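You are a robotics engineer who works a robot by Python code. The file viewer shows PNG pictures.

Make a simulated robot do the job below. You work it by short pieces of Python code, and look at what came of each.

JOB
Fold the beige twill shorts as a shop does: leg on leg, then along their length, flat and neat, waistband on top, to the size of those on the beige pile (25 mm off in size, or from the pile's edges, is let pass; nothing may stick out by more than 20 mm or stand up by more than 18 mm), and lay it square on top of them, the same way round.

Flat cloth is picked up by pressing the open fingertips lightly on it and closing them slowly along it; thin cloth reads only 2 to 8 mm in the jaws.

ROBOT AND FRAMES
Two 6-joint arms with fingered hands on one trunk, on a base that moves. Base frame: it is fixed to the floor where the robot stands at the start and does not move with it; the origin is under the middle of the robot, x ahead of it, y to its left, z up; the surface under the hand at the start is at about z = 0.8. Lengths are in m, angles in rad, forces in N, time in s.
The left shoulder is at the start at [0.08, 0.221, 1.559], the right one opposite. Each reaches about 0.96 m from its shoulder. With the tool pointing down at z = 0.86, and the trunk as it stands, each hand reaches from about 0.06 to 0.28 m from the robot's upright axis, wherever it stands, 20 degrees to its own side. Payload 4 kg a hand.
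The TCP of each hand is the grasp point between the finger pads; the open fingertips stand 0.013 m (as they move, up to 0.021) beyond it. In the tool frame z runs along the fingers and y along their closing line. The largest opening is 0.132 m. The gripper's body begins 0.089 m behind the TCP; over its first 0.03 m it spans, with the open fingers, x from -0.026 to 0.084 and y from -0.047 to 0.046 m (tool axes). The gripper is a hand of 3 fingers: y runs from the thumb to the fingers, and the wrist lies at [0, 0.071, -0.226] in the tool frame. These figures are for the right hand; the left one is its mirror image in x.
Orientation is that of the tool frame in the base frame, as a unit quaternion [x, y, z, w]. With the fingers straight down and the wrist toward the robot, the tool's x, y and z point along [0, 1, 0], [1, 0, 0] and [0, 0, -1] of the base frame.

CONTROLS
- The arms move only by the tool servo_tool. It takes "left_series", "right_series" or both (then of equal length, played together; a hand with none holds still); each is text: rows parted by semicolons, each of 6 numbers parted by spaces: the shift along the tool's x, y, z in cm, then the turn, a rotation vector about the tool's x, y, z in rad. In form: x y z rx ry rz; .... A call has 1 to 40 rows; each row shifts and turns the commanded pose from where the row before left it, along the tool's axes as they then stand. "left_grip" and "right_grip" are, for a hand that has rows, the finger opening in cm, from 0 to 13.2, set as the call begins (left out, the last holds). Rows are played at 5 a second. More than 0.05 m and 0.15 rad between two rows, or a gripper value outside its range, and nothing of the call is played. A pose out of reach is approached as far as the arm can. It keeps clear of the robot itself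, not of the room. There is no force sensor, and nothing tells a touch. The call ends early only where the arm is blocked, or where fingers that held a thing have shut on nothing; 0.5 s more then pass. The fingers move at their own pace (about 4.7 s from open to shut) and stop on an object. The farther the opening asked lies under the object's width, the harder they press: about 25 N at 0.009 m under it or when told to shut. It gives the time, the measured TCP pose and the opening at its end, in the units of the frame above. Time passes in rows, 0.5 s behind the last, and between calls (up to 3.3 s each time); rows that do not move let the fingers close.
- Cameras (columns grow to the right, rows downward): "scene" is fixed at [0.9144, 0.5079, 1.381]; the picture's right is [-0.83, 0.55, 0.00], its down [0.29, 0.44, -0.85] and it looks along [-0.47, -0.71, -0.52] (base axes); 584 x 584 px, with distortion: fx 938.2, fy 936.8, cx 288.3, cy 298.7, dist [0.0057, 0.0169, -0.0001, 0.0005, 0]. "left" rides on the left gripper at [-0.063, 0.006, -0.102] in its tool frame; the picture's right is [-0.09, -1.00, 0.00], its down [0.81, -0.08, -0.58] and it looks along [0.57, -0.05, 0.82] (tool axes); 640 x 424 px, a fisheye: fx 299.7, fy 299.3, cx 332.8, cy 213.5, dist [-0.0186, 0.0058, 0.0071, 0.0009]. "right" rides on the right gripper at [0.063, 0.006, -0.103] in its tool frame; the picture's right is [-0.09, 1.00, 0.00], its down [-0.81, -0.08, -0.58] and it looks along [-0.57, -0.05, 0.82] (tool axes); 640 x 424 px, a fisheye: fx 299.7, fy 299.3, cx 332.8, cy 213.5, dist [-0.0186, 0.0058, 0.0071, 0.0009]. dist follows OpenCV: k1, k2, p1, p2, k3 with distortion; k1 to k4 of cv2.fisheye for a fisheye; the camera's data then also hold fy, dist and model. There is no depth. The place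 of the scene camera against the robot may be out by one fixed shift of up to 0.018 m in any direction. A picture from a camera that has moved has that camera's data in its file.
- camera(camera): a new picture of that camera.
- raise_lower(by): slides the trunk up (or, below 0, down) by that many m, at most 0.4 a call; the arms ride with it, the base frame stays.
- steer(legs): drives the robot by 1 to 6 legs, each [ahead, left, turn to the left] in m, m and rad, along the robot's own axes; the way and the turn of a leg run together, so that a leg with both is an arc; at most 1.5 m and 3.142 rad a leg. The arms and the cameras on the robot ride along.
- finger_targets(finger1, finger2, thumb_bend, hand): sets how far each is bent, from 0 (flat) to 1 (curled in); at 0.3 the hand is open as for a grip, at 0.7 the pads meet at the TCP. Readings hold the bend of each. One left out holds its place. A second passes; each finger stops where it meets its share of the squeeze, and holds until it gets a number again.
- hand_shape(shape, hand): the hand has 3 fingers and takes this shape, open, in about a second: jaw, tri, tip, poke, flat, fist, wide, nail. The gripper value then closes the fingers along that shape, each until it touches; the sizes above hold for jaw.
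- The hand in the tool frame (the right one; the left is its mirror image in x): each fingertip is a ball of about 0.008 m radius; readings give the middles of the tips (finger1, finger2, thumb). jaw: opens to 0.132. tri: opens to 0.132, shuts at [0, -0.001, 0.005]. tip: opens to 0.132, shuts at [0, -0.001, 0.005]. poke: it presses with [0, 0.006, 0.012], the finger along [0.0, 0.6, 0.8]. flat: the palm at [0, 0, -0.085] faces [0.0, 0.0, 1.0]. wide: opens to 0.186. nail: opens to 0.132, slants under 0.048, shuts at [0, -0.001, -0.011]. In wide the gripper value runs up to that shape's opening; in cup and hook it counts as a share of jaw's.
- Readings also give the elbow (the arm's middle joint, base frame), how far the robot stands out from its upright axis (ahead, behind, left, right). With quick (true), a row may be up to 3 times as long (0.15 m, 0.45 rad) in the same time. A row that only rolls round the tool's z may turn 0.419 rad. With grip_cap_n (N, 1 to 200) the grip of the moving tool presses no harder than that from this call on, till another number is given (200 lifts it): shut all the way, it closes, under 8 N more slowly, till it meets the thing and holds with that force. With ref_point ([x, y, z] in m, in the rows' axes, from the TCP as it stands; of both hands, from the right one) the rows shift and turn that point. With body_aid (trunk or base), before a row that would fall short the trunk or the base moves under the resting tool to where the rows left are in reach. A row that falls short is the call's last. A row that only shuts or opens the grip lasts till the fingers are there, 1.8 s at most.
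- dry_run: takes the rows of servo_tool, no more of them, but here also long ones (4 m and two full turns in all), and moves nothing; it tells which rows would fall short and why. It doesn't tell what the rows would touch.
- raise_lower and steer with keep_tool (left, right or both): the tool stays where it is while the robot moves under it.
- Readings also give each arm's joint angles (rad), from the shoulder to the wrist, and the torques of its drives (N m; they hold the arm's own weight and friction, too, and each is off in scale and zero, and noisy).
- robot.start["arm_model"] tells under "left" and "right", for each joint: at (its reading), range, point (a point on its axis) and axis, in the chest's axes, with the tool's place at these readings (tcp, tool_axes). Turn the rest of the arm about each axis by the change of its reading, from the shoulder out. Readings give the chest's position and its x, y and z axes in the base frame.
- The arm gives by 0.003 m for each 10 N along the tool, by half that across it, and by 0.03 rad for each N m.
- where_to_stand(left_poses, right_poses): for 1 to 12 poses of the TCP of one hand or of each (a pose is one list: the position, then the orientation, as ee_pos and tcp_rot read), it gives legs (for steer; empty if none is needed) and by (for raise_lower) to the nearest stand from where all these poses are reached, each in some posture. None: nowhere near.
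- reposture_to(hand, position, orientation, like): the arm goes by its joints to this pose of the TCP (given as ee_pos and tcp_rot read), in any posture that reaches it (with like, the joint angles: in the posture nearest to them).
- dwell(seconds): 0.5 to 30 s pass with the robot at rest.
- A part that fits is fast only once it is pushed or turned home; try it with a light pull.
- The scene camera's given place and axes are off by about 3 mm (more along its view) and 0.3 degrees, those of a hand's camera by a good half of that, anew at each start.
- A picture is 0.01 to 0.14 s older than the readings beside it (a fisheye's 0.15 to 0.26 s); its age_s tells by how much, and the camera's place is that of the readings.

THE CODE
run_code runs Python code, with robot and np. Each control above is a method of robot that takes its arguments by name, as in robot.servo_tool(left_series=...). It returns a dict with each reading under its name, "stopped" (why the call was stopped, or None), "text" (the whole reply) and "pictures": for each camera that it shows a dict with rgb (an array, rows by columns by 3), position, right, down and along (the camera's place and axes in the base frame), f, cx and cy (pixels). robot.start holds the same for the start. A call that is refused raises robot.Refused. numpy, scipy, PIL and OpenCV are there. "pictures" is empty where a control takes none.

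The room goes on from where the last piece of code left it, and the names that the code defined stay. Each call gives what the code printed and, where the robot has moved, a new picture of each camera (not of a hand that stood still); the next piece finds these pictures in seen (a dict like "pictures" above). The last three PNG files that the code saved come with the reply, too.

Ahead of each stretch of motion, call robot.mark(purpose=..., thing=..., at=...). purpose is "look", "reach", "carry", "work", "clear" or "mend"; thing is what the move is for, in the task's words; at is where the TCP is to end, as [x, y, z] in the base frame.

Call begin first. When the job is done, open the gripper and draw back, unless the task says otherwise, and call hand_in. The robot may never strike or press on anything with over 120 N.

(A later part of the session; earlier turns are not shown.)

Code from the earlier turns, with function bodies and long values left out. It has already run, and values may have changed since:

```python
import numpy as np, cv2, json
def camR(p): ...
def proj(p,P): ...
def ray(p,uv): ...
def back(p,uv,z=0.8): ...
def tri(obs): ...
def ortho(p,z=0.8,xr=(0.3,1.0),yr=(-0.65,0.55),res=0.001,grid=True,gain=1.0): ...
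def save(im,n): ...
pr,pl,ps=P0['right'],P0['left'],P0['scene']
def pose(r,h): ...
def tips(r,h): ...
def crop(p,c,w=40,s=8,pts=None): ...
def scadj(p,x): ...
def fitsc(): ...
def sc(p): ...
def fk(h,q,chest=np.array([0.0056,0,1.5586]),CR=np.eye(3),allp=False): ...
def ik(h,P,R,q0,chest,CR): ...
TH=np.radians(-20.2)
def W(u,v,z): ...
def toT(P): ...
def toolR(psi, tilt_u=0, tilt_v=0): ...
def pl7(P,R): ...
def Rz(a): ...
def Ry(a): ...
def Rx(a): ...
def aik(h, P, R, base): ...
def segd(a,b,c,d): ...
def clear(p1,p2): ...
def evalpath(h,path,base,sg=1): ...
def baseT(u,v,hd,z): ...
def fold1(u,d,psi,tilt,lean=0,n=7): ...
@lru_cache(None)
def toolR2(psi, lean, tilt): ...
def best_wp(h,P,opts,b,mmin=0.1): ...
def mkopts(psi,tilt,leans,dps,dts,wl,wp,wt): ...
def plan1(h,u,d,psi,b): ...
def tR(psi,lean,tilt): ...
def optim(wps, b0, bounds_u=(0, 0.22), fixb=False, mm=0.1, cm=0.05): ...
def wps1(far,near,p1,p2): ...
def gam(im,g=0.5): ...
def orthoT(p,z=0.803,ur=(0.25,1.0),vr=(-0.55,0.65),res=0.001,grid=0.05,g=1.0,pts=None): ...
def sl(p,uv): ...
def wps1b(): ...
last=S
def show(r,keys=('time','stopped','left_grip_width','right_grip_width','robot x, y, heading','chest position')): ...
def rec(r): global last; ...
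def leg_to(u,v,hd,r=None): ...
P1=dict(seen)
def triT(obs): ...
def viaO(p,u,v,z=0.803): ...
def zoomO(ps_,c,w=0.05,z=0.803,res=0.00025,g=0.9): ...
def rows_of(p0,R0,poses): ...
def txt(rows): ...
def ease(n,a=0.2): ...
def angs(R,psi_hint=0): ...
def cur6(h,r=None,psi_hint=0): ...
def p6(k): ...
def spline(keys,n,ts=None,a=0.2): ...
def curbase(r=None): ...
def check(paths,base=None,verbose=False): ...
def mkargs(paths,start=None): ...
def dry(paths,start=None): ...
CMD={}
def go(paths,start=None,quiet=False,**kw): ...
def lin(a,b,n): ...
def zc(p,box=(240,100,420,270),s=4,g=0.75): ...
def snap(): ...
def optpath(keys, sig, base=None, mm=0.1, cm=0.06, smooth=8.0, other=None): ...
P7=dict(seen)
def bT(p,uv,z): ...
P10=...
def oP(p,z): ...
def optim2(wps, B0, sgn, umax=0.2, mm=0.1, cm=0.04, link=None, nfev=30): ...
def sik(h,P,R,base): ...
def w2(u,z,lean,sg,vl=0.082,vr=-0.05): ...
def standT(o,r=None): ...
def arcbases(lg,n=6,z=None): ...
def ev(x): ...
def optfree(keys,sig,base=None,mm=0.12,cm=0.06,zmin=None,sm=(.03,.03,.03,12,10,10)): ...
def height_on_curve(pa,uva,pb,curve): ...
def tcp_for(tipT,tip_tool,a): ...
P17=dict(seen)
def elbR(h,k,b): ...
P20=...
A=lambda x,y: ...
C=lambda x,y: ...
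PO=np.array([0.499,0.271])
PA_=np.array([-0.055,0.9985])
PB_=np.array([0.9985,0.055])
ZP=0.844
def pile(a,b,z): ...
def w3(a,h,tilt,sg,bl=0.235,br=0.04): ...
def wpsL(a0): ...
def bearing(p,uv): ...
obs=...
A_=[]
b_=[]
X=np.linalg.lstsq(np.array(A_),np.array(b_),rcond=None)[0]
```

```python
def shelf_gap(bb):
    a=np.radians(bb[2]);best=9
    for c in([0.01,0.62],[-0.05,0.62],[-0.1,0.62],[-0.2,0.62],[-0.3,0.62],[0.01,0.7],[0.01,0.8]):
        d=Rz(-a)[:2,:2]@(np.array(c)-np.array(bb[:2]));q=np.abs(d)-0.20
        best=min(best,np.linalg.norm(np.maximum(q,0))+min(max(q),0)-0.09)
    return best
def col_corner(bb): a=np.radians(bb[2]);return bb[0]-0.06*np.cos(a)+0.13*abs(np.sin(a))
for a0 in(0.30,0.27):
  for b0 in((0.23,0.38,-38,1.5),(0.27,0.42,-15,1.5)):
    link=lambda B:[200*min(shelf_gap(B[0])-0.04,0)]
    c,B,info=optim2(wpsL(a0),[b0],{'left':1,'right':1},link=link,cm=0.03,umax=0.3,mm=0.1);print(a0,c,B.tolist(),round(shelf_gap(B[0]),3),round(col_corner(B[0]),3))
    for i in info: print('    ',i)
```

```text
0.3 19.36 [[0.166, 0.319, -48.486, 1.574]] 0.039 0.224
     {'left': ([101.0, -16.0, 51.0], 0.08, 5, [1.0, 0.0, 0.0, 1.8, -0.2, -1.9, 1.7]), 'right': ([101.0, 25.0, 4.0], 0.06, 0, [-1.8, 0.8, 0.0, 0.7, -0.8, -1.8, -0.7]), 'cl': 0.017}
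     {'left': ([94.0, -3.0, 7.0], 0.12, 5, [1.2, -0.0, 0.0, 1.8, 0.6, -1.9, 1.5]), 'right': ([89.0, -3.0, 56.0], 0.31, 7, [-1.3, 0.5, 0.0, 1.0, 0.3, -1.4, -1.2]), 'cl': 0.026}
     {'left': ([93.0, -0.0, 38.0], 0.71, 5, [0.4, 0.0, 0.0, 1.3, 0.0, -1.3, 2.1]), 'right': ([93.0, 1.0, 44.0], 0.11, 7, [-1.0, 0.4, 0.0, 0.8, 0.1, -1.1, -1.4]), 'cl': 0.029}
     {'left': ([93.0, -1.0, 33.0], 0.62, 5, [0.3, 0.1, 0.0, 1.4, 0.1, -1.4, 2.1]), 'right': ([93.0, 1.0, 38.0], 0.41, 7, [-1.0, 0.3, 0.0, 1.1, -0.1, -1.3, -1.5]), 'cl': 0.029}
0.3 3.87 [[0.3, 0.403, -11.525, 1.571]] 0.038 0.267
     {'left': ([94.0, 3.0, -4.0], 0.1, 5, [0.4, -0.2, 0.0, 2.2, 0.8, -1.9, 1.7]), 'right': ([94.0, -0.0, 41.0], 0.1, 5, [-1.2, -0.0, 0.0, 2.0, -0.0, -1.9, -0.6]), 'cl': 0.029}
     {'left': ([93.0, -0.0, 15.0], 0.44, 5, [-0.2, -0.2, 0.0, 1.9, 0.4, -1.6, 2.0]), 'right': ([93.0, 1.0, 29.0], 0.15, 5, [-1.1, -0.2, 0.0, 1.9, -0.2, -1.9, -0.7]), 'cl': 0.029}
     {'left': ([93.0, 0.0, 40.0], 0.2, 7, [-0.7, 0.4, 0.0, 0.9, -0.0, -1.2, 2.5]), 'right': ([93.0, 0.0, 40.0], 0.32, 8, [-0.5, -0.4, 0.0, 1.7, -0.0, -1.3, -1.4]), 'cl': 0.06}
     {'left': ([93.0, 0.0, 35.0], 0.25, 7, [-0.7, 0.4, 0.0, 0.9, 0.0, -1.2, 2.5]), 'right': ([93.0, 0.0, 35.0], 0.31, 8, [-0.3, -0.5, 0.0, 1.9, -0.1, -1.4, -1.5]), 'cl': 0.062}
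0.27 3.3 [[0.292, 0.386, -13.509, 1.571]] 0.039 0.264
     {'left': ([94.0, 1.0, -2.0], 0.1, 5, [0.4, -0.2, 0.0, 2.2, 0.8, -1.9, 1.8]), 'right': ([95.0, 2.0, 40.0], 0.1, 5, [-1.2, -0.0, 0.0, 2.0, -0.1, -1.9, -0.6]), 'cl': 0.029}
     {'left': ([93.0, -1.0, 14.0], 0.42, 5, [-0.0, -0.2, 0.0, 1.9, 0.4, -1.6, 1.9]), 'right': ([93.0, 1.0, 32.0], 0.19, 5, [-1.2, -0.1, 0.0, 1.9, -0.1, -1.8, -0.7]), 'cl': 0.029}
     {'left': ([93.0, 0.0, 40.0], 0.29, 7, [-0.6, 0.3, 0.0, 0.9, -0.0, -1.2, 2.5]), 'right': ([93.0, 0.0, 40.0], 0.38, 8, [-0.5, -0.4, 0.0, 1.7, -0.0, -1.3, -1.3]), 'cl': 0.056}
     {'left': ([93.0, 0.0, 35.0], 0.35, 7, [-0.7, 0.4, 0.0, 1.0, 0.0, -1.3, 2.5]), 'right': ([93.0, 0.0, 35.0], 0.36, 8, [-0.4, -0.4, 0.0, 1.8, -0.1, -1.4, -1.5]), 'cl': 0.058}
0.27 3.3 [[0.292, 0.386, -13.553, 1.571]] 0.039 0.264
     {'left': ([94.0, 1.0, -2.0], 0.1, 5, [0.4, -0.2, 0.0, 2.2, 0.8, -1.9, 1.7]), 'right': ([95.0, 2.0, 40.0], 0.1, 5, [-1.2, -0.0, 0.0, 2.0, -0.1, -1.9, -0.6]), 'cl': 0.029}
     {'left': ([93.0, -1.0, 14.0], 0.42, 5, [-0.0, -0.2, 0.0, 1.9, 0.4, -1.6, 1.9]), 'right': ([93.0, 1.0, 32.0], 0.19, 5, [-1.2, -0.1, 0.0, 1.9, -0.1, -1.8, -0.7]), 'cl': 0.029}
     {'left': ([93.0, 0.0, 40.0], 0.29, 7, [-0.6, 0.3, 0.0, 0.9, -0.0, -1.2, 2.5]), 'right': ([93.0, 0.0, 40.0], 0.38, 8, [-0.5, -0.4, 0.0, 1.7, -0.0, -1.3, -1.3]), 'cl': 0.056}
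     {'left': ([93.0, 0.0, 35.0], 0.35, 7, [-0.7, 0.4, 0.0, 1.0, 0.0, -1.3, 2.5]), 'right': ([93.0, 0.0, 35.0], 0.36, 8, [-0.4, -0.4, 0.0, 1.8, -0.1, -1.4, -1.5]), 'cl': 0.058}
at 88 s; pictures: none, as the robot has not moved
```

```python
SL=(0.285,0.385,-13.5)
def chkq(h,k,b):
    q,mg,pt=sik(h,*p6(k),b);return q.round(2).tolist(),round(float(mg.min()),2),int(mg.argmin()),elbR(h,k,b).tolist()
for SP in((0.17,-0.19,18),(0.13,-0.18,15)):
    for z in(1.447,1.572):
        b=baseT(*SP,z);print(SP,z)
        for kl,kr in(([0.622,0.16,0.82,176.3,-12,0],[0.607,-0.035,0.82,176.3,-12,0]),([0.606,0.16,0.82,176.3,-25,0],[0.591,-0.035,0.82,176.3,-25,0])) if z<1.5 else (([0.53,0.165,1.09,172,8,0],[0.515,-0.03,1.09,172,8,0]),):
            print('  ',chkq('left',kl,b),chkq('right',kr,b))
```

```text
(0.17, -0.19, 18) 1.447
   ([-0.04, 0.15, 0.0, 1.45, 0.19, -1.14, 2.77], 0.24, 6, [0.176, 0.217, 1.083]) ([-0.59, 0.15, 0.0, 1.45, -0.42, -1.33, -2.13], 0.67, 5, [0.159, -0.168, 1.083])
   ([-0.06, 0.26, 0.0, 1.3, 0.11, -1.32, 2.82], 0.18, 6, [0.213, 0.213, 1.095]) ([-0.53, 0.22, 0.0, 1.35, -0.23, -1.43, -2.23], 0.58, 5, [0.184, -0.16, 1.09])
(0.17, -0.19, 18) 1.572
   ([0.16, -0.22, 0.0, 2.21, 0.45, -1.28, 2.55], 0.35, 3, [0.036, 0.214, 1.198]) ([-0.98, 0.01, 0.0, 1.98, -0.84, -1.74, -1.96], 0.27, 5, [0.103, -0.186, 1.198])
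(0.13, -0.18, 15) 1.447
   ([-0.02, 0.22, 0.0, 1.35, 0.17, -1.11, 2.8], 0.2, 6, [0.201, 0.218, 1.09]) ([-0.56, 0.24, 0.0, 1.33, -0.4, -1.27, -2.2], 0.73, 5, [0.188, -0.154, 1.092])
   ([-0.04, 0.33, 0.0, 1.2, 0.1, -1.28, 2.85], 0.16, 6, [0.239, 0.215, 1.106]) ([-0.5, 0.32, 0.0, 1.22, -0.22, -1.37, -2.3], 0.61, 7, [0.216, -0.146, 1.104])
(0.13, -0.18, 15) 1.572
   ([0.15, -0.16, 0.0, 2.16, 0.41, -1.26, 2.61], 0.39, 6, [0.058, 0.218, 1.196]) ([-0.91, 0.04, 0.0, 1.94, -0.8, -1.65, -2.03], 0.36, 5, [0.114, -0.177, 1.2])
at 88 s; pictures: none, as the robot has not moved
```

```python
robot.mark(purpose='reach',thing='folded beige twill shorts (cross fold)',at=W(0.622,0.16,0.82).round(3).tolist())
r=rec(robot.steer(legs=[leg_to(0.15,-0.185,16)]));x,y,th=r['robot x, y, heading'];print(toT([x,y,0]),np.degrees(th-TH),r['time'],r['stopped'])
P21={c:robot.camera(camera=c)['pictures'][c] for c in('left','right')}
L0,R0_=cur6('left',psi_hint=180),cur6('right',psi_hint=180);print(L0.round(3),R0_.round(3))
gL=np.array([0.624,0.160,0.865,176.3,-10,0]);gR=np.array([0.609,-0.035,0.865,176.3,-10,0])
mL=(L0+gL)/2;mL[2]=0.905;mR=(R0_+gR)/2;mR[2]=0.905
paths={'left':spline([L0,mL,gL],9,a=0.3),'right':spline([R0_,mR,gR],9,a=0.3)}
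check(paths);d=robot.dry_run(**mkargs(paths))['text'];print(d[:200])
if d.startswith('every row'):
    go(paths,left_grip=4.4,right_grip=4.4);P22=snap()
    save(np.hstack([orthoT(p,z=0.818,vr=(-0.11,0.26),ur=(0.5,0.68),res=0.0005,grid=0.02,g=0.8) for p in(P22['left'],P22['right'])]),'b.png')
```

```text
[ 0.15723471 -0.18668987  0.        ] 15.272562961874918 90.0 None
[  0.56    0.14    0.929 177.655  15.044  -2.586] [  0.557   0.005   0.93  180.483  15.299   1.312]
margins {'left': (0.211, 8, 6), 'right': (0.577, 0, 5)} clear 0.035 max dq {'left': np.float64(0.09), 'right': np.float64(0.07)}
every row is in reach
left fingertips at the last pose, as now bent (base frame): [[0.625, -0.045, 0.864], [0.616, -0.067, 0.864], [0.661, -0.074, 0.857]]
right fingertips at the last pose, as now ben
left err [ 0.0007  0.0004  0.0001  0.0807  0.0219 -0.143 ]
right err [ 0.0006  0.0003 -0.0003 -0.1971 -0.0951  0.1112]
{'time': 92.4, 'stopped': None, 'left_grip_width': 0.0439, 'right_grip_width': 0.0432, 'robot x, y, heading': [0.083, -0.2295, -0.086], 'chest position': [0.0839, -0.2278, 1.4467]}
  left T [0.6247 0.1604 0.8651] y [-0.98  0.06  0.17] z [-0.17 -0.   -0.98] q [ 0.    0.14  0.    1.59  0.18 -1.24  2.8 ] tq [-0.87, 12.02, -1.73, 6.81, 0.14, 0.09, 0.23]
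     tipsT [[0.5947, 0.1748, 0.8649], [0.5934, 0.1496, 0.866], [0.655, 0.1588, 0.8565]] bend [0.57, 0.57, 0.57]
  right T [ 0.6096 -0.0347  0.8647] y [-0.98  0.07  0.18] z [-0.18  0.   -0.98] q [-0.61  0.18  0.    1.54 -0.43 -1.42 -2.2 ] tq [1.59, 10.77, -0.31, 4.87, -0.42, 0.5, 0.13]
     tipsT [[0.5777, -0.045, 0.8656], [0.58, -0.0208, 0.8652], [0.6396, -0.0361, 0.8557]] bend [0.57, 0.57, 0.57]
at 92 s; pictures: scene, right, left, b.png
```

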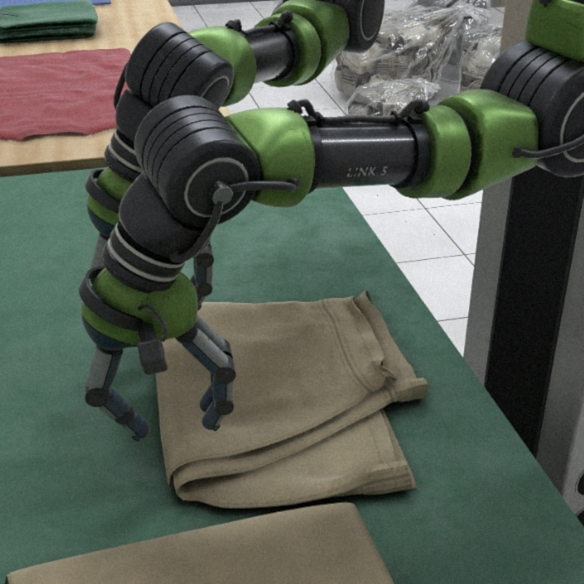

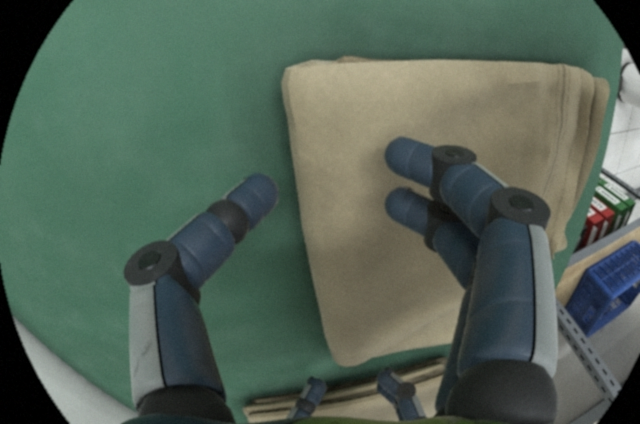

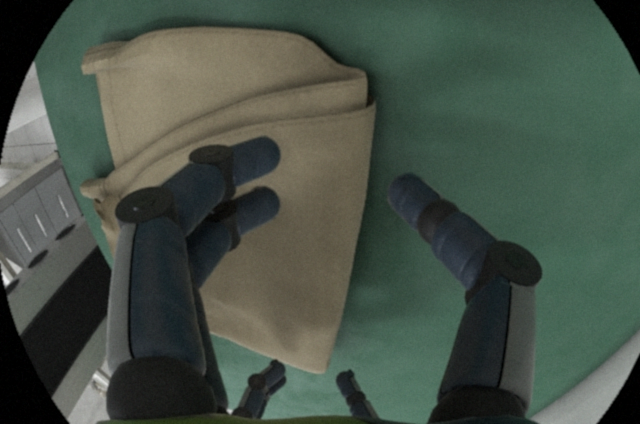

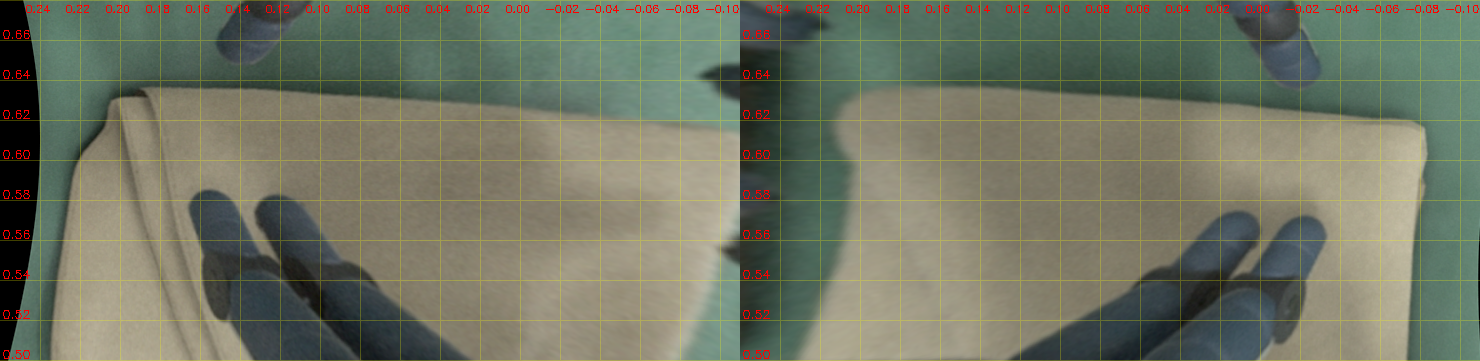

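```python
L0,R0_=cur6('left',psi_hint=180),cur6('right',psi_hint=180)
gL=np.array([0.6225,0.154,0.8202,176,-13.5,0]);gR=np.array([0.6085,-0.038,0.8202,176,-13.5,0])
paths={'left':spline([L0,gL],7,a=0.35),'right':spline([R0_,gR],7,a=0.35)}
check(paths);go(paths)
```

```text
margins {'left': (0.211, 0, 6), 'right': (0.6, 0, 5)} clear 0.077 max dq {'left': np.float64(0.03), 'right': np.float64(0.03)}
left err [0.0008 0.0003 0.0014 0.1404 0.1317 0.5444]
right err [ 0.0003 -0.0002  0.0014  0.0418  0.4546  0.0252]
{'time': 94.4, 'stopped': None, 'left_grip_width': 0.0439, 'right_grip_width': 0.0432, 'robot x, y, heading': [0.083, -0.2295, -0.086], 'chest position': [0.0834, -0.2281, 1.4468]}
  left T [0.6233 0.1543 0.8216] y [-0.97  0.07  0.23] z [-0.23  0.01 -0.97] q [-0.02  0.18  0.    1.43  0.16 -1.17  2.8 ] tq [-0.84, 11.25, -1.94, 4.82, 0.06, -0.13, 0.32]
     tipsT [[0.5934, 0.1689, 0.8234], [0.592, 0.1436, 0.8242], [0.653, 0.1528, 0.8112]] bend [0.57, 0.57, 0.57]
  right T [ 0.6088 -0.0382  0.8216] y [-0.97  0.07  0.23] z [-0.23  0.   -0.97] q [-0.58  0.2   0.    1.4  -0.39 -1.33 -2.18] tq [1.22, 9.43, 0.48, 4.17, -0.07, 0.25, 0.25]
     tipsT [[0.5771, -0.0486, 0.8241], [0.5793, -0.0244, 0.8236], [0.6384, -0.0397, 0.8111]] bend [0.57, 0.57, 0.57]
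at 94 s; pictures: scene, right, left
```

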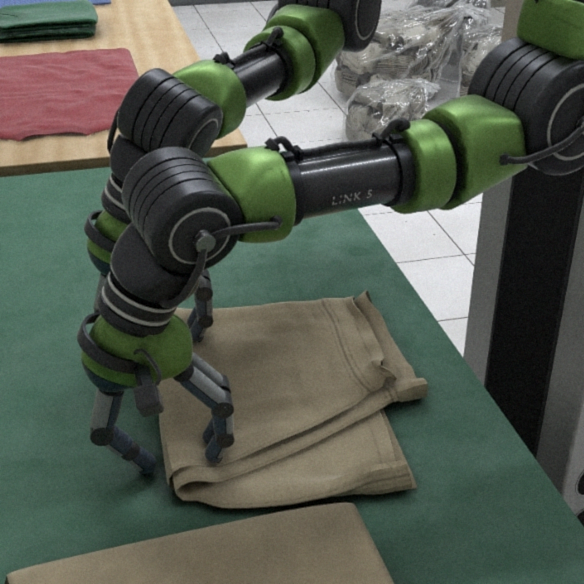

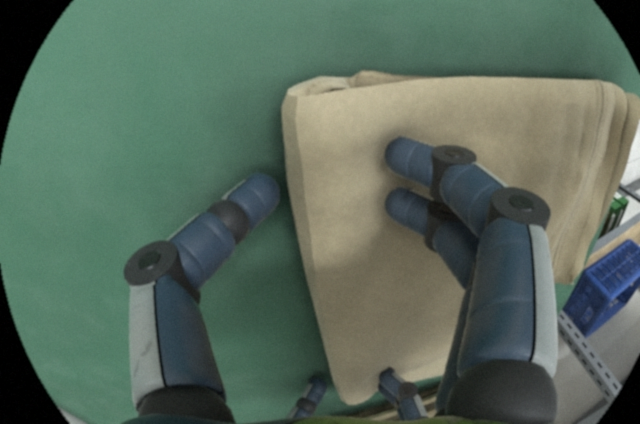

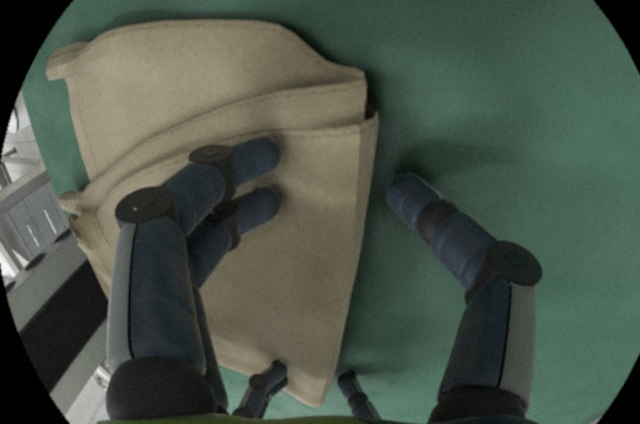

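```python
st=dict(CMD);paths={}
for h in st:
    k0=st[h];f0=k0[:3]+toT(tR(*k0[3:])@np.array([0,0.030,0.0048]));pp=[]
    for f in list(np.linspace(0,1,7)[1:])+[1,1,1]:
        w=0.044-0.030*f;s=w+0.016;a=(k0[3],-min(26,np.degrees(np.arcsin((0.014-0.0008*f)/s))),0);pp.append(tcp_for(f0+[0,0,0.0008*f],(0,w/2+0.008,0.0048),a))
    paths[h]=np.array(pp)
print(paths['right'].round(4)[[0,2,5]]);check(paths)
go(paths,start=st,left_grip=0,right_grip=0,grip_cap_n=18);print(last['left_fingertips'],last['right_fingertips'])
P23=snap();save(np.hstack([zc(P23['left'],(230,30,450,290),3,0.7),zc(P23['right'],(220,30,440,290),3,0.8)]),'a.png')
save(zc(P23['scene'],(110,360,290,530),5,0.65),'b.png')
```

```text
[[  0.606   -0.0378   0.8204 176.     -14.6031   0.    ]
 [  0.6011  -0.0375   0.8207 176.     -17.5911   0.    ]
 [  0.5938  -0.037    0.8211 176.     -26.       0.    ]]
margins {'left': (0.169, 5, 6), 'right': (0.593, 5, 5)} clear 0.077 max dq {'left': np.float64(0.06), 'right': np.float64(0.05)}
left err [-0.0001 -0.0007  0.001   0.0329 -0.2786  0.0535]
right err [0.0002 0.0002 0.0006 0.0756 0.1591 0.02  ]
{'time': 96.9, 'stopped': None, 'left_grip_width': 0.0026, 'right_grip_width': 0.0142, 'robot x, y, heading': [0.083, -0.2295, -0.086], 'chest position': [0.0833, -0.2279, 1.4467]}
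  left T [0.6077 0.1543 0.8221] y [-0.89  0.07  0.44] z [-0.44  0.   -0.9 ] q [-0.04  0.28  0.    1.28  0.1  -1.34  2.84] tq [-0.64, 14.43, -1.28, 4.59, 0.02, 0.41, 0.21]
     tipsT [[0.5983, 0.1668, 0.8193], [0.5961, 0.1428, 0.8195], [0.6214, 0.1528, 0.8099]] bend [0.69, 0.69, 0.65]
  right T [ 0.594  -0.0367  0.8217] y [-0.9   0.07  0.43] z [-0.44  0.   -0.9 ] q [-0.53  0.28  0.    1.28 -0.21 -1.42 -2.27] tq [2.33, 10.8, -0.3, 4.16, -0.38, -0.06, -0.03]
     tipsT [[0.5836, -0.0487, 0.8211], [0.5827, -0.0241, 0.823], [0.6075, -0.0371, 0.8128]] bend [0.7, 0.68, 0.64]
[[-0.0119, 0.008, 0.0067], [0.0121, 0.0084, 0.0074], [0.0003, -0.0178, 0.0049]] [[0.0126, 0.0083, 0.0051], [-0.0119, 0.0116, 0.0038], [-0.0007, -0.016, 0.0021]]
at 97 s; pictures: scene, right, left, a.png, b.png
```

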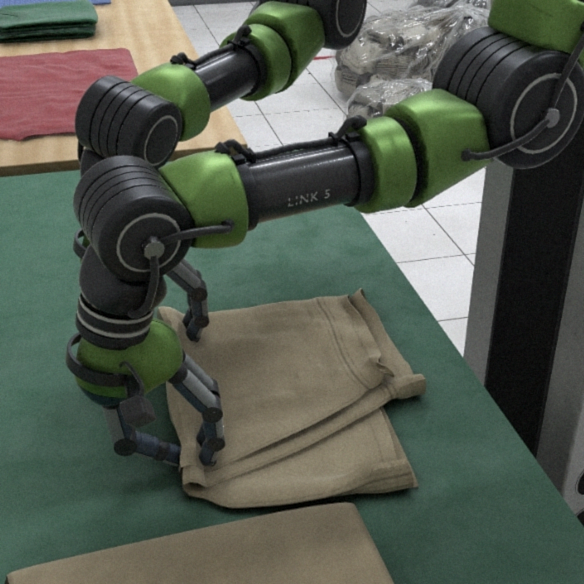

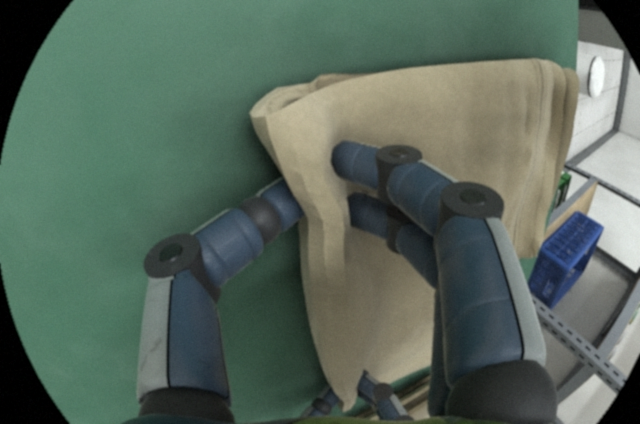

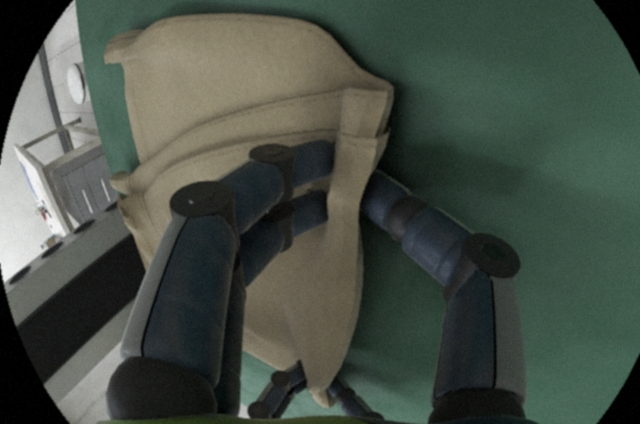

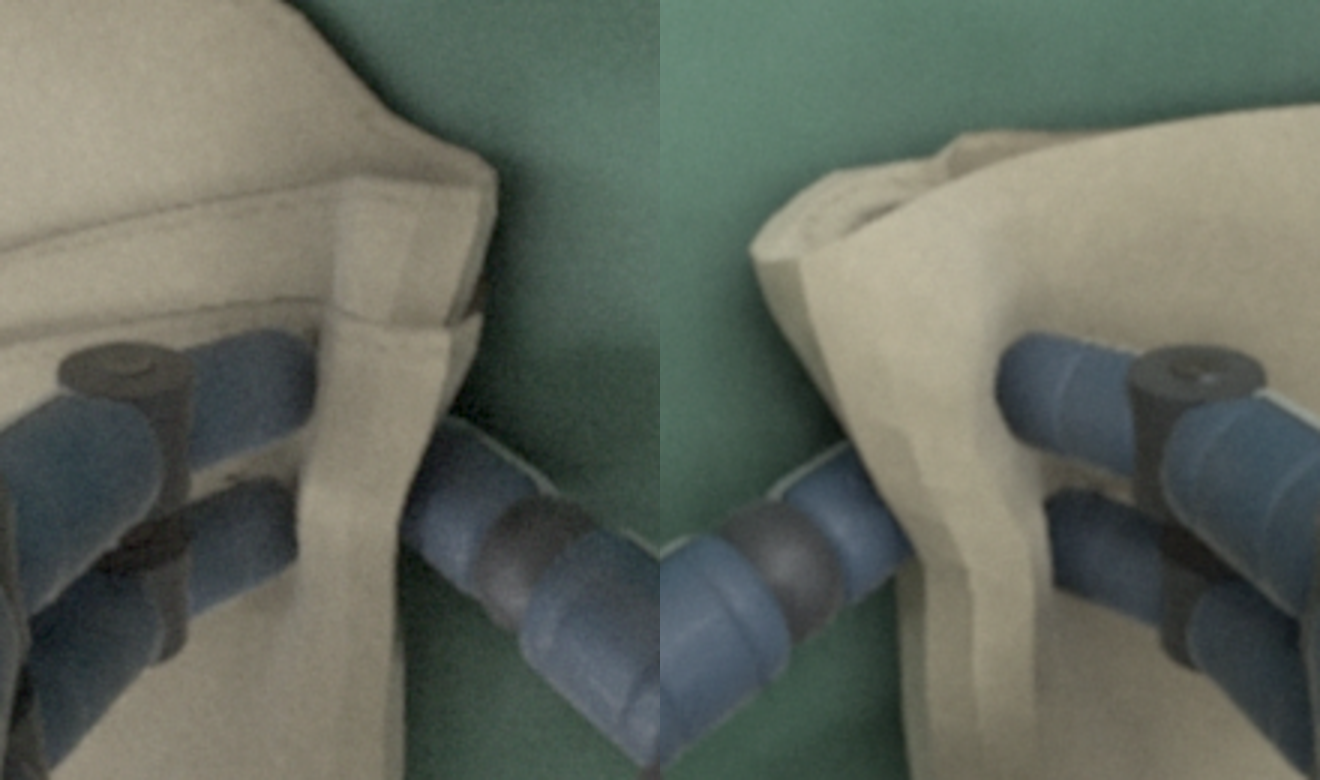

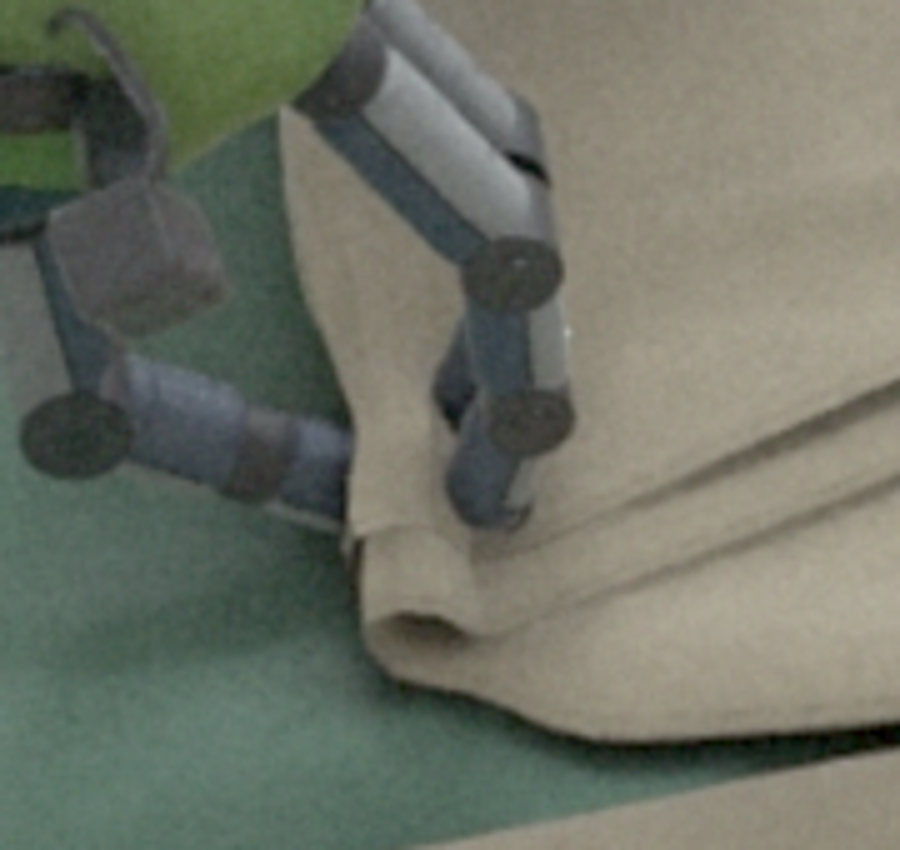

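```python
robot.mark(purpose='carry',thing='folded beige twill shorts onto the beige pile',at=W(*pile(0.035,0.235,0.868)).round(3).tolist())
st=dict(CMD)
K={h:np.array([st[h],st[h]+[0,0,0.006,0,0,0],st[h]+[-0.008,0,0.035,0,5,0],st[h]+[-0.035,0.002,0.09,-1,18,0],st[h]+[-0.065,0.004,0.147,-2,30,0]]) for h in st}
paths={h:spline(K[h],15,ts=[0,.15,.35,.67,1],a=0.1) for h in K}
check(paths);d=robot.dry_run(**mkargs(paths,st))['text'];print(d[:100])
if d.startswith('every row'): go(paths,start=st);print(last['left_fingertips'],last['right_fingertips'])
```

```text
margins {'left': (0.167, 2, 6), 'right': (0.318, 14, 5)} clear 0.071 max dq {'left': np.float64(0.09), 'right': np.float64(0.08)}
every row is in reach
left fingertips at the last pose, as now bent (base frame): [[0.563, -0.025, 0
left err [-0.0003 -0.0003 -0.0007 -0.1352 -0.3499  0.2053]
right err [-0.0006 -0.0002 -0.0006  0.2742 -0.1691  0.0779]
{'time': 100.8, 'stopped': None, 'left_grip_width': 0.005, 'right_grip_width': 0.0125, 'robot x, y, heading': [0.083, -0.2295, -0.086], 'chest position': [0.0828, -0.2275, 1.4467]}
  left T [0.5426 0.1587 0.9674] y [-0.99  0.11 -0.06] z [ 0.06  0.   -1.  ] q [ 0.12 -0.14  0.    2.18  0.34 -1.34  2.68] tq [-0.44, 7.3, -2.42, 6.53, -0.01, 0.36, 0.12]
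     tipsT [[0.5384, 0.1709, 0.9607], [0.5358, 0.1465, 0.9613], [0.5584, 0.1566, 0.9651]] bend [0.7, 0.71, 0.65]
  right T [ 0.5282 -0.0331  0.9675] y [-0.99  0.1  -0.07] z [ 0.07  0.   -1.  ] q [-0.89  0.05  0.    1.97 -0.73 -1.69 -2.09] tq [2.17, 8.47, -0.42, 4.46, -0.84, 0.14, 0.03]
     tipsT [[0.5204, -0.0441, 0.9614], [0.5197, -0.0209, 0.9629], [0.5413, -0.0344, 0.9669]] bend [0.71, 0.69, 0.65]
[[-0.0116, 0.0059, 0.0065], [0.0129, 0.0058, 0.0056], [0.0004, -0.0158, 0.0033]] [[0.0117, 0.0071, 0.0055], [-0.0113, 0.01, 0.004], [0.0, -0.0131, 0.0015]]
at 101 s; pictures: scene, right, left
```

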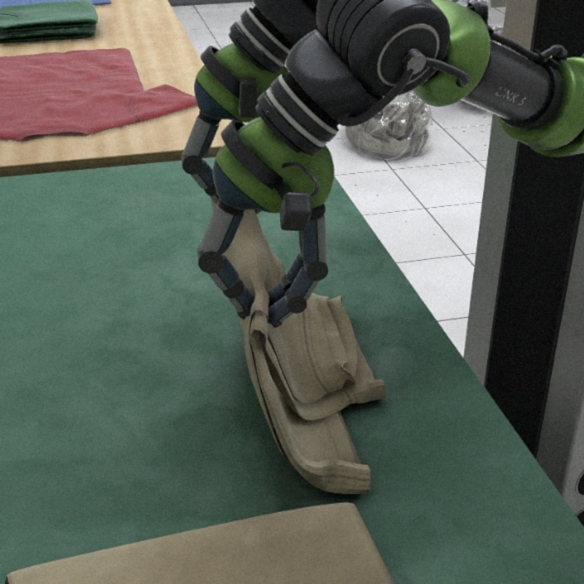

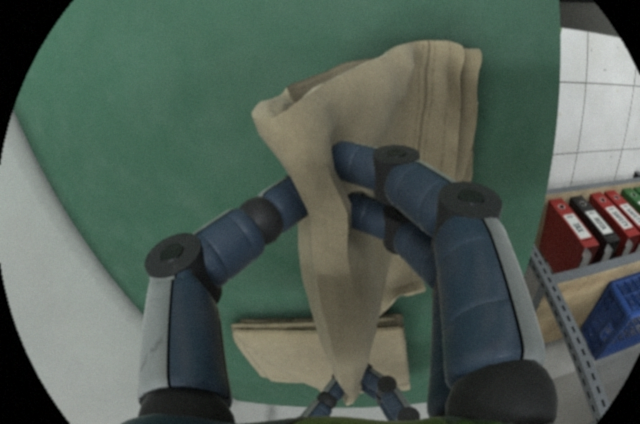

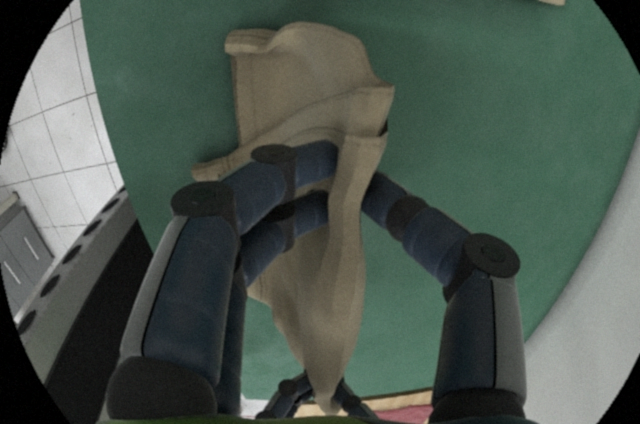

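```python
r=rec(robot.raise_lower(by=0.128));show(r)
P24=snap()
save(zc(P24['scene'],(170,120,420,480),3,0.65),'a.png')
```

```text
{'time': 102.8, 'stopped': None, 'left_grip_width': 0.005, 'right_grip_width': 0.0125, 'robot x, y, heading': [0.083, -0.2295, -0.086], 'chest position': [0.0828, -0.2276, 1.575]}
  left T [0.5423 0.1587 1.095 ] y [-0.99  0.11 -0.07] z [ 0.07  0.   -1.  ] q [ 0.12 -0.15  0.    2.18  0.34 -1.34  2.68] tq [-0.1, 6.89, -1.77, 6.15, 0.05, 0.46, 0.11]
     tipsT [[0.5382, 0.1709, 1.0882], [0.5356, 0.1465, 1.0889], [0.5582, 0.1567, 1.0928]] bend [0.71, 0.71, 0.65]
  right T [ 0.5279 -0.0328  1.0955] y [-0.99  0.1  -0.07] z [ 0.07  0.   -1.  ] q [-0.9   0.05  0.    1.97 -0.72 -1.69 -2.09] tq [1.14, 8.46, -0.83, 5.17, -0.82, 0.33, 0.1]
     tipsT [[0.5201, -0.0438, 1.0894], [0.5194, -0.0206, 1.0909], [0.541, -0.0341, 1.0949]] bend [0.7, 0.69, 0.65]
at 104 s; pictures: scene, right, left, a.png
```

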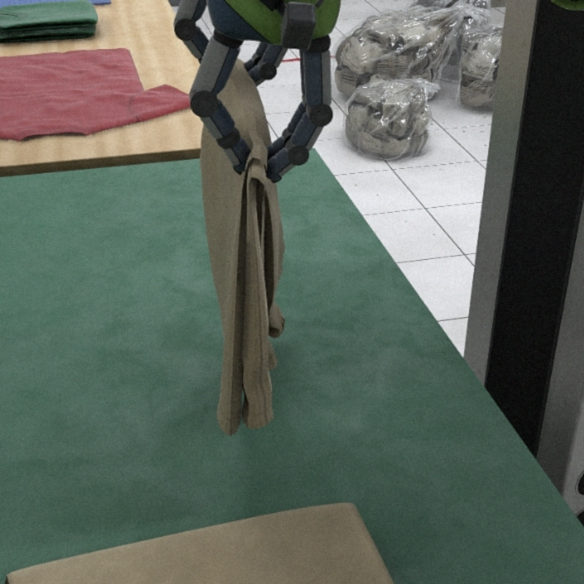

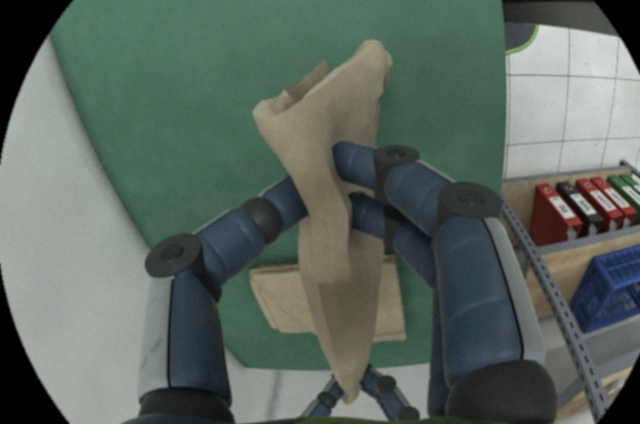

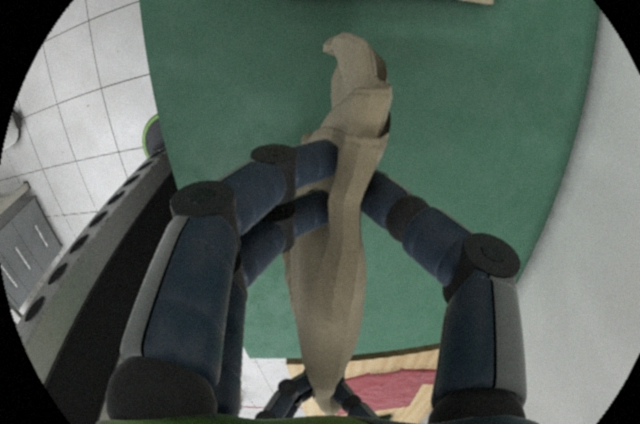

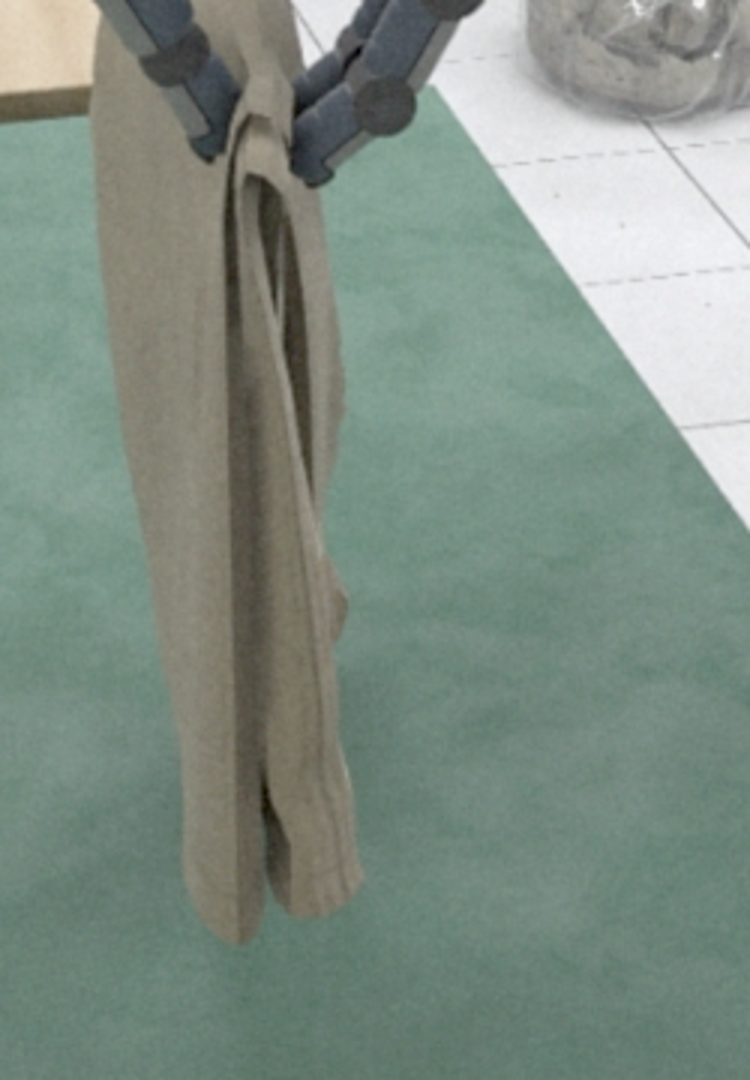

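```python
def onplane(p,uv,axis,val):
    d=toT(ray(p,uv)[0]);o=toT(p['position']);return (o+d*(val-o[axis])/d[axis]).round(4)
s_=sc(P24['scene'])
print('hem outer',onplane(s_,(170+240/3,120+943/3),1,0.232),onplane(s_,(170+320/3,120+917/3),1,0.235))
print(triT([(s_,(170+360/3,120+885/3)),(P24['left'],(325,49))]))
L0,R0_=cur6('left',psi_hint=180),cur6('right',psi_hint=180)
# material coordinate of the pinches along the fold, from the centre-end corner
c0=np.array([0.6152,-0.0796]);bb_=np.array([0.064,0.998])
BL=(np.array([0.6077,0.1543])-c0)@bb_-0.005;BR=(np.array([0.594,-0.0367])-c0)@bb_-0.005;print(BL,BR,np.linalg.norm(L0[:2]-R0_[:2]))
bL=baseT(*SL,1.575);lg=leg_to(*SL);print(lg)
for b in arcbases(lg,7):
    p=toT([b[0],b[1],0]);t=(p[0],p[1],np.degrees(b[2]-TH));print(np.round(t,3),round(col_corner(t),3),round(shelf_gap(t),3))
AH=0.29
keysD={h:np.array([np.r_[pile(a,bv,ZP+hh),93,0,t] for a,hh,t in((AH,0.251,10),(AH-0.01,0.205,12),(0.225,0.155,20),(0.16,0.105,28),(0.095,0.058,36),(0.036,0.026,42))]) for h,bv in(('left',BL),('right',BR))}
sgD=np.array([[8,12,25]]*4+[[6,8,15],[4,5,8]],float)
KD=optpath(keysD,{'left':sgD,'right':sgD},base=bL,mm=0.1,cm=0.035)
for h in KD:
    print(h)
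    for k in KD[h]: print(k.round(3),chkq(h,k,bL))
```

```text
hem outer [0.5718 0.232  0.8923] [0.5509 0.235  0.8995]
(array([0.5416, 0.2068, 0.8873]), array([0.0081, 0.0081]))
0.2279522 0.0364574 0.19211228487527807
[0.13813410892425956, 0.5757085192775548, -0.5021759579220891]
[ 0.157 -0.187 15.273] 0.134 0.527
[ 0.158 -0.088 10.477] 0.123 0.433
[0.168 0.01  5.682] 0.121 0.332
[0.185 0.107 0.886] 0.127 0.225
[ 0.211  0.202 -3.909] 0.16 0.115
[ 0.244  0.295 -8.705] 0.204 0.027
[  0.285   0.385 -13.5  ] 0.257 0.032
cost 6.04
left
[ 0.711  0.573  1.095 95.339  6.641 -0.488] ([0.47, -0.24, 0.0, 2.27, 0.78, -1.91, 1.7], 0.1, 5, [0.033, 0.197, 1.202])
[ 0.711  0.563  1.049 93.957  3.597  3.2  ] ([0.38, -0.25, 0.0, 2.15, 0.68, -1.82, 1.67], 0.18, 5, [0.029, 0.201, 1.203])
[ 0.714  0.508  0.999 93.119  1.078 13.873] ([0.04, -0.22, 0.0, 2.0, 0.44, -1.62, 1.87], 0.39, 5, [0.035, 0.219, 1.201])
[ 0.718  0.443  0.949 92.873 -0.083 24.53 ] ([-0.27, -0.1, 0.0, 1.74, 0.22, -1.47, 2.12], 0.53, 5, [0.08, 0.221, 1.198])
[ 0.721  0.378  0.902 92.906 -0.273 34.756] ([-0.5, 0.09, 0.0, 1.36, 0.05, -1.36, 2.34], 0.64, 5, [0.145, 0.186, 1.206])
[ 0.725  0.319  0.87  92.99  -0.108 42.527] ([-0.63, 0.35, 0.0, 0.86, -0.05, -1.23, 2.5], 0.21, 7, [0.214, 0.122, 1.237])
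right
[ 0.519  0.563  1.095 92.953 -1.217 47.541] ([-1.18, -0.02, 0.0, 2.0, 0.06, -1.86, -0.65], 0.15, 5, [0.091, -0.193, 1.2])
[ 0.52   0.553  1.049 92.912 -1.228 41.584] ([-1.2, -0.02, 0.0, 1.89, 0.0, -1.84, -0.66], 0.17, 5, [0.091, -0.191, 1.2])
[ 0.523  0.498  0.999 92.961 -0.595 39.258] ([-1.12, -0.13, 0.0, 1.87, -0.03, -1.73, -0.74], 0.28, 5, [0.075, -0.23, 1.199])
[ 0.527  0.433  0.949 92.987 -0.175 38.13 ] ([-0.98, -0.24, 0.0, 1.83, -0.05, -1.59, -0.86], 0.42, 5, [0.051, -0.265, 1.202])
[ 0.53   0.368  0.902 92.996 -0.018 39.283] ([-0.77, -0.33, 0.0, 1.75, -0.03, -1.4, -1.07], 0.45, 8, [0.021, -0.278, 1.208])
[ 0.533  0.309  0.87  93.001  0.025 40.305] ([-0.53, -0.36, 0.0, 1.67, -0.01, -1.28, -1.32], 0.38, 8, [-0.001, -0.268, 1.21])
at 104 s; pictures: none, as the robot has not moved
```

```python
SL=(0.288,0.378,-13.0)
lg1=leg_to(0.262,0.13,-2);b1=arcbases(lg1,6)
fake={'robot x, y, heading':list(b1[-1][:3]),'chest position':last['chest position']}
lg2=leg_to(*SL,r=fake)
def arcs(b0,lg,n):
    x,y,th=b0[:3];out=[]
    for f in np.linspace(0,1,n):
        t=lg[2]*f;d=Rz(th+t/2)@np.array([lg[0]*f,lg[1]*f,0])*np.sinc(t/2/np.pi);out.append((x+d[0],y+d[1],th+t))
    return out
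ok=True
for b in b1+arcs(b1[-1],lg2,11):
    p=toT([b[0],b[1],0]);t=(p[0],p[1],np.degrees(b[2]-TH));print(np.round(t,3),round(col_corner(t),3),round(shelf_gap(t),3))
    ok&=col_corner(t)<0.27 and shelf_gap(t)>0.014
print(ok,lg1,lg2)
```

```text
[ 0.157 -0.187 15.273] 0.134 0.527
[ 0.17  -0.121 11.818] 0.138 0.468
[ 0.188 -0.056  8.364] 0.147 0.405
[0.209 0.007 4.909] 0.16 0.338
[0.233 0.069 1.455] 0.177 0.266
[ 0.262  0.13  -2.   ] 0.207 0.199
[ 0.262  0.13  -2.   ] 0.207 0.199
[ 0.262  0.155 -3.1  ] 0.21 0.172
[ 0.263  0.18  -4.2  ] 0.213 0.146
[ 0.265  0.205 -5.3  ] 0.217 0.121
[ 0.267  0.23  -6.4  ] 0.222 0.097
[ 0.269  0.255 -7.5  ] 0.227 0.076
[ 0.272  0.279 -8.6  ] 0.232 0.057
[ 0.275  0.304 -9.7  ] 0.238 0.043
[  0.279   0.329 -10.8  ] 0.244 0.034
[  0.283   0.353 -11.9  ] 0.251 0.032
[  0.288   0.378 -13.   ] 0.259 0.035
True [0.14129361108154906, 0.3036325577044105, -0.3014630939427412] [-0.0066030654561527544, 0.2496552454105513, -0.1919862177193763]
at 104 s; pictures: none, as the robot has not moved
```

```python
r=rec(robot.steer(legs=[lg1,lg2]));show(r)
x,y,th=r['robot x, y, heading'];t=(*toT([x,y,0])[:2],np.degrees(th-TH));print(np.round(t,3),col_corner(t),shelf_gap(t))
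```

```text
{'time': 109.5, 'stopped': None, 'left_grip_width': 0.005, 'right_grip_width': 0.0125, 'robot x, y, heading': [0.3959, 0.2517, -0.576], 'chest position': [0.397, 0.2519, 1.5745]}
  left T [0.7886 0.4923 1.096 ] y [-0.82  0.57 -0.07] z [ 0.06 -0.03 -1.  ] q [ 0.12 -0.15  0.    2.18  0.34 -1.34  2.68] tq [-0.81, 7.47, -1.4, 6.16, 0.02, 0.53, 0.15]
     tipsT [[0.7908, 0.505, 1.0892], [0.7769, 0.4848, 1.0899], [0.8016, 0.4829, 1.0938]] bend [0.7, 0.71, 0.65]
  right T [0.6848 0.3305 1.096 ] y [-0.83  0.56 -0.07] z [ 0.06 -0.03 -1.  ] q [-0.89  0.05  0.    1.97 -0.72 -1.69 -2.09] tq [1.79, 7.51, -0.36, 5.39, -0.8, 0.28, 0.05]
     tipsT [[0.6727, 0.3246, 1.09], [0.6831, 0.3453, 1.0914], [0.6957, 0.3231, 1.0954]] bend [0.7, 0.69, 0.65]
[  0.285   0.373 -12.802] 0.25493596561500764 0.032560053681553264
at 110 s; pictures: scene, right, left
```

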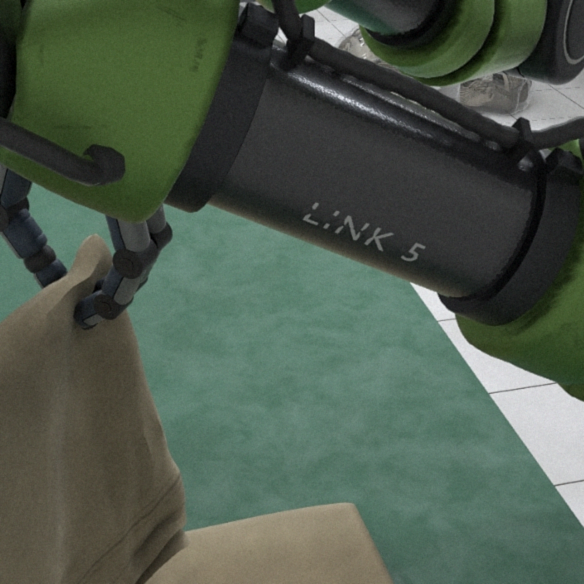

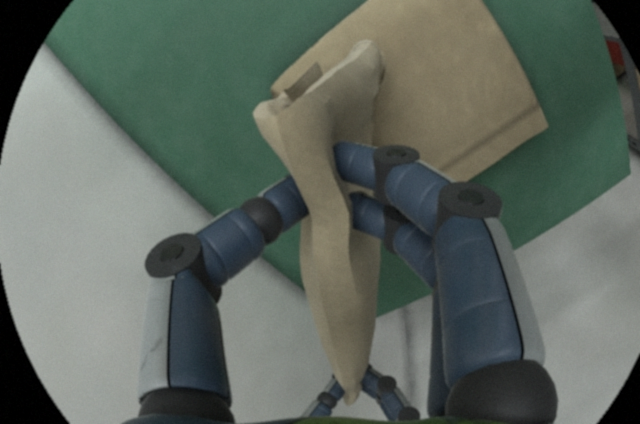

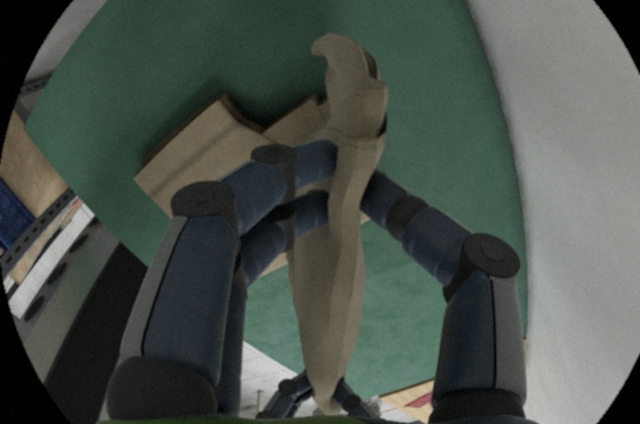

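```python
P25=dict(seen)
save(np.hstack([oP(P25['left'],0.844),oP(P25['right'],0.844),oP(pl,0.844)]),'a.png')
save(zc(P25['left'],(120,70,360,230),5,0.6),'b.png')
b=curbase()
KD=optpath(keysD,{'left':sgD,'right':sgD},base=b,mm=0.1,cm=0.035)
L0,R0_=cur6('left',psi_hint=150),cur6('right',psi_hint=150)
def pairkeys(L0,R0,L1,R1,K):
    c0,c1=(L0[:3]+R0[:3])/2,(L1[:3]+R1[:3])/2;d0,d1=L0[:3]-R0[:3],L1[:3]-R1[:3];a0,a1=np.arctan2(d0[1],d0[0]),np.arctan2(d1[1],d1[0]);n0,n1=np.linalg.norm(d0),np.linalg.norm(d1)
    out={'left':[],'right':[]}
    for f in np.linspace(0,1,K):
        c=c0+(c1-c0)*f;a=a0+(a1-a0)*f;d=(n0+(n1-n0)*f)/2*np.array([np.cos(a),np.sin(a),0])
        out['left'].append(np.r_[c+d,L0[3:]+(L1[3:]-L0[3:])*f]);out['right'].append(np.r_[c-d,R0[3:]+(R1[3:]-R0[3:])*f])
    return {h:np.array(v) for h,v in out.items()}
KT=pairkeys(L0,R0_,KD['left'][0],KD['right'][0],7);sgT=np.tile([8.,15,15],(7,1));sgT[0]=sgT[-1]=0
KT=optpath(KT,{'left':sgT,'right':sgT},mm=0.1,cm=0.035)
for h in KT: print(KT[h].round(3));print(KD[h].round(3))
TP={h:spline(KT[h],20,a=0.3) for h in KT};check(TP);dry(TP)
```

```text
cost 6.98
cost 0.13
[[  0.789   0.492   1.096 145.308   3.604  -1.847]
 [  0.78    0.509   1.096 137.014   4.29   -1.317]
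 [  0.77    0.524   1.096 128.72    4.976  -0.787]
 [  0.759   0.538   1.096 120.427   5.662  -0.257]
 [  0.745   0.55    1.095 112.133   6.347   0.273]
 [  0.729   0.562   1.095 103.839   7.033   0.803]
 [  0.711   0.573   1.095  95.545   7.719   1.333]]
[[ 0.711  0.573  1.095 95.545  7.719  1.333]
 [ 0.711  0.563  1.049 94.095  4.358  4.144]
 [ 0.714  0.508  0.999 93.177  1.52  14.047]
 [ 0.718  0.443  0.949 92.88   0.081 24.24 ]
 [ 0.721  0.378  0.902 92.901 -0.256 34.362]
 [ 0.725  0.319  0.87  92.987 -0.134 42.314]]
[[  0.685   0.33    1.096 145.821   3.293  -1.793]
 [  0.653   0.366   1.096 137.078   2.664   7.531]
 [  0.622   0.403   1.096 128.409   2.058  16.911]
 [  0.593   0.441   1.096 119.812   1.412  26.225]
 [  0.566   0.481   1.095 111.044   0.489  34.974]
 [  0.542   0.522   1.095 101.971  -0.823  42.808]
 [  0.519   0.563   1.095  92.879  -2.257  50.349]]
[[ 0.519  0.563  1.095 92.879 -2.257 50.349]
 [ 0.52   0.553  1.049 92.867 -1.848 44.067]
 [ 0.523  0.498  0.999 92.959 -0.844 41.558]
 [ 0.527  0.433  0.949 93.003 -0.182 40.022]
 [ 0.53   0.368  0.902 93.006  0.039 40.411]
 [ 0.533  0.309  0.87  93.     0.044 40.414]]
margins {'left': (0.096, 19, 5), 'right': (0.094, 10, 5)} clear 0.034 max dq {'left': np.float64(0.07), 'right': np.float64(0.11)}
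every row is in reach
left fingertips at the last pose, as now bent (base frame): [[0.878, 0.296, 1.091], [0.855, 0.302, 1.088], [0.861, 0.278, 1.092]]
right fingertips at the last pose, as now bent (base frame): [[0.672, 0.36, 1.097], [0.696, 0.355, 1.101], [0.679, 0.342, 1.085]]
at 113 s; pictures: scene, a.png, b.png
```

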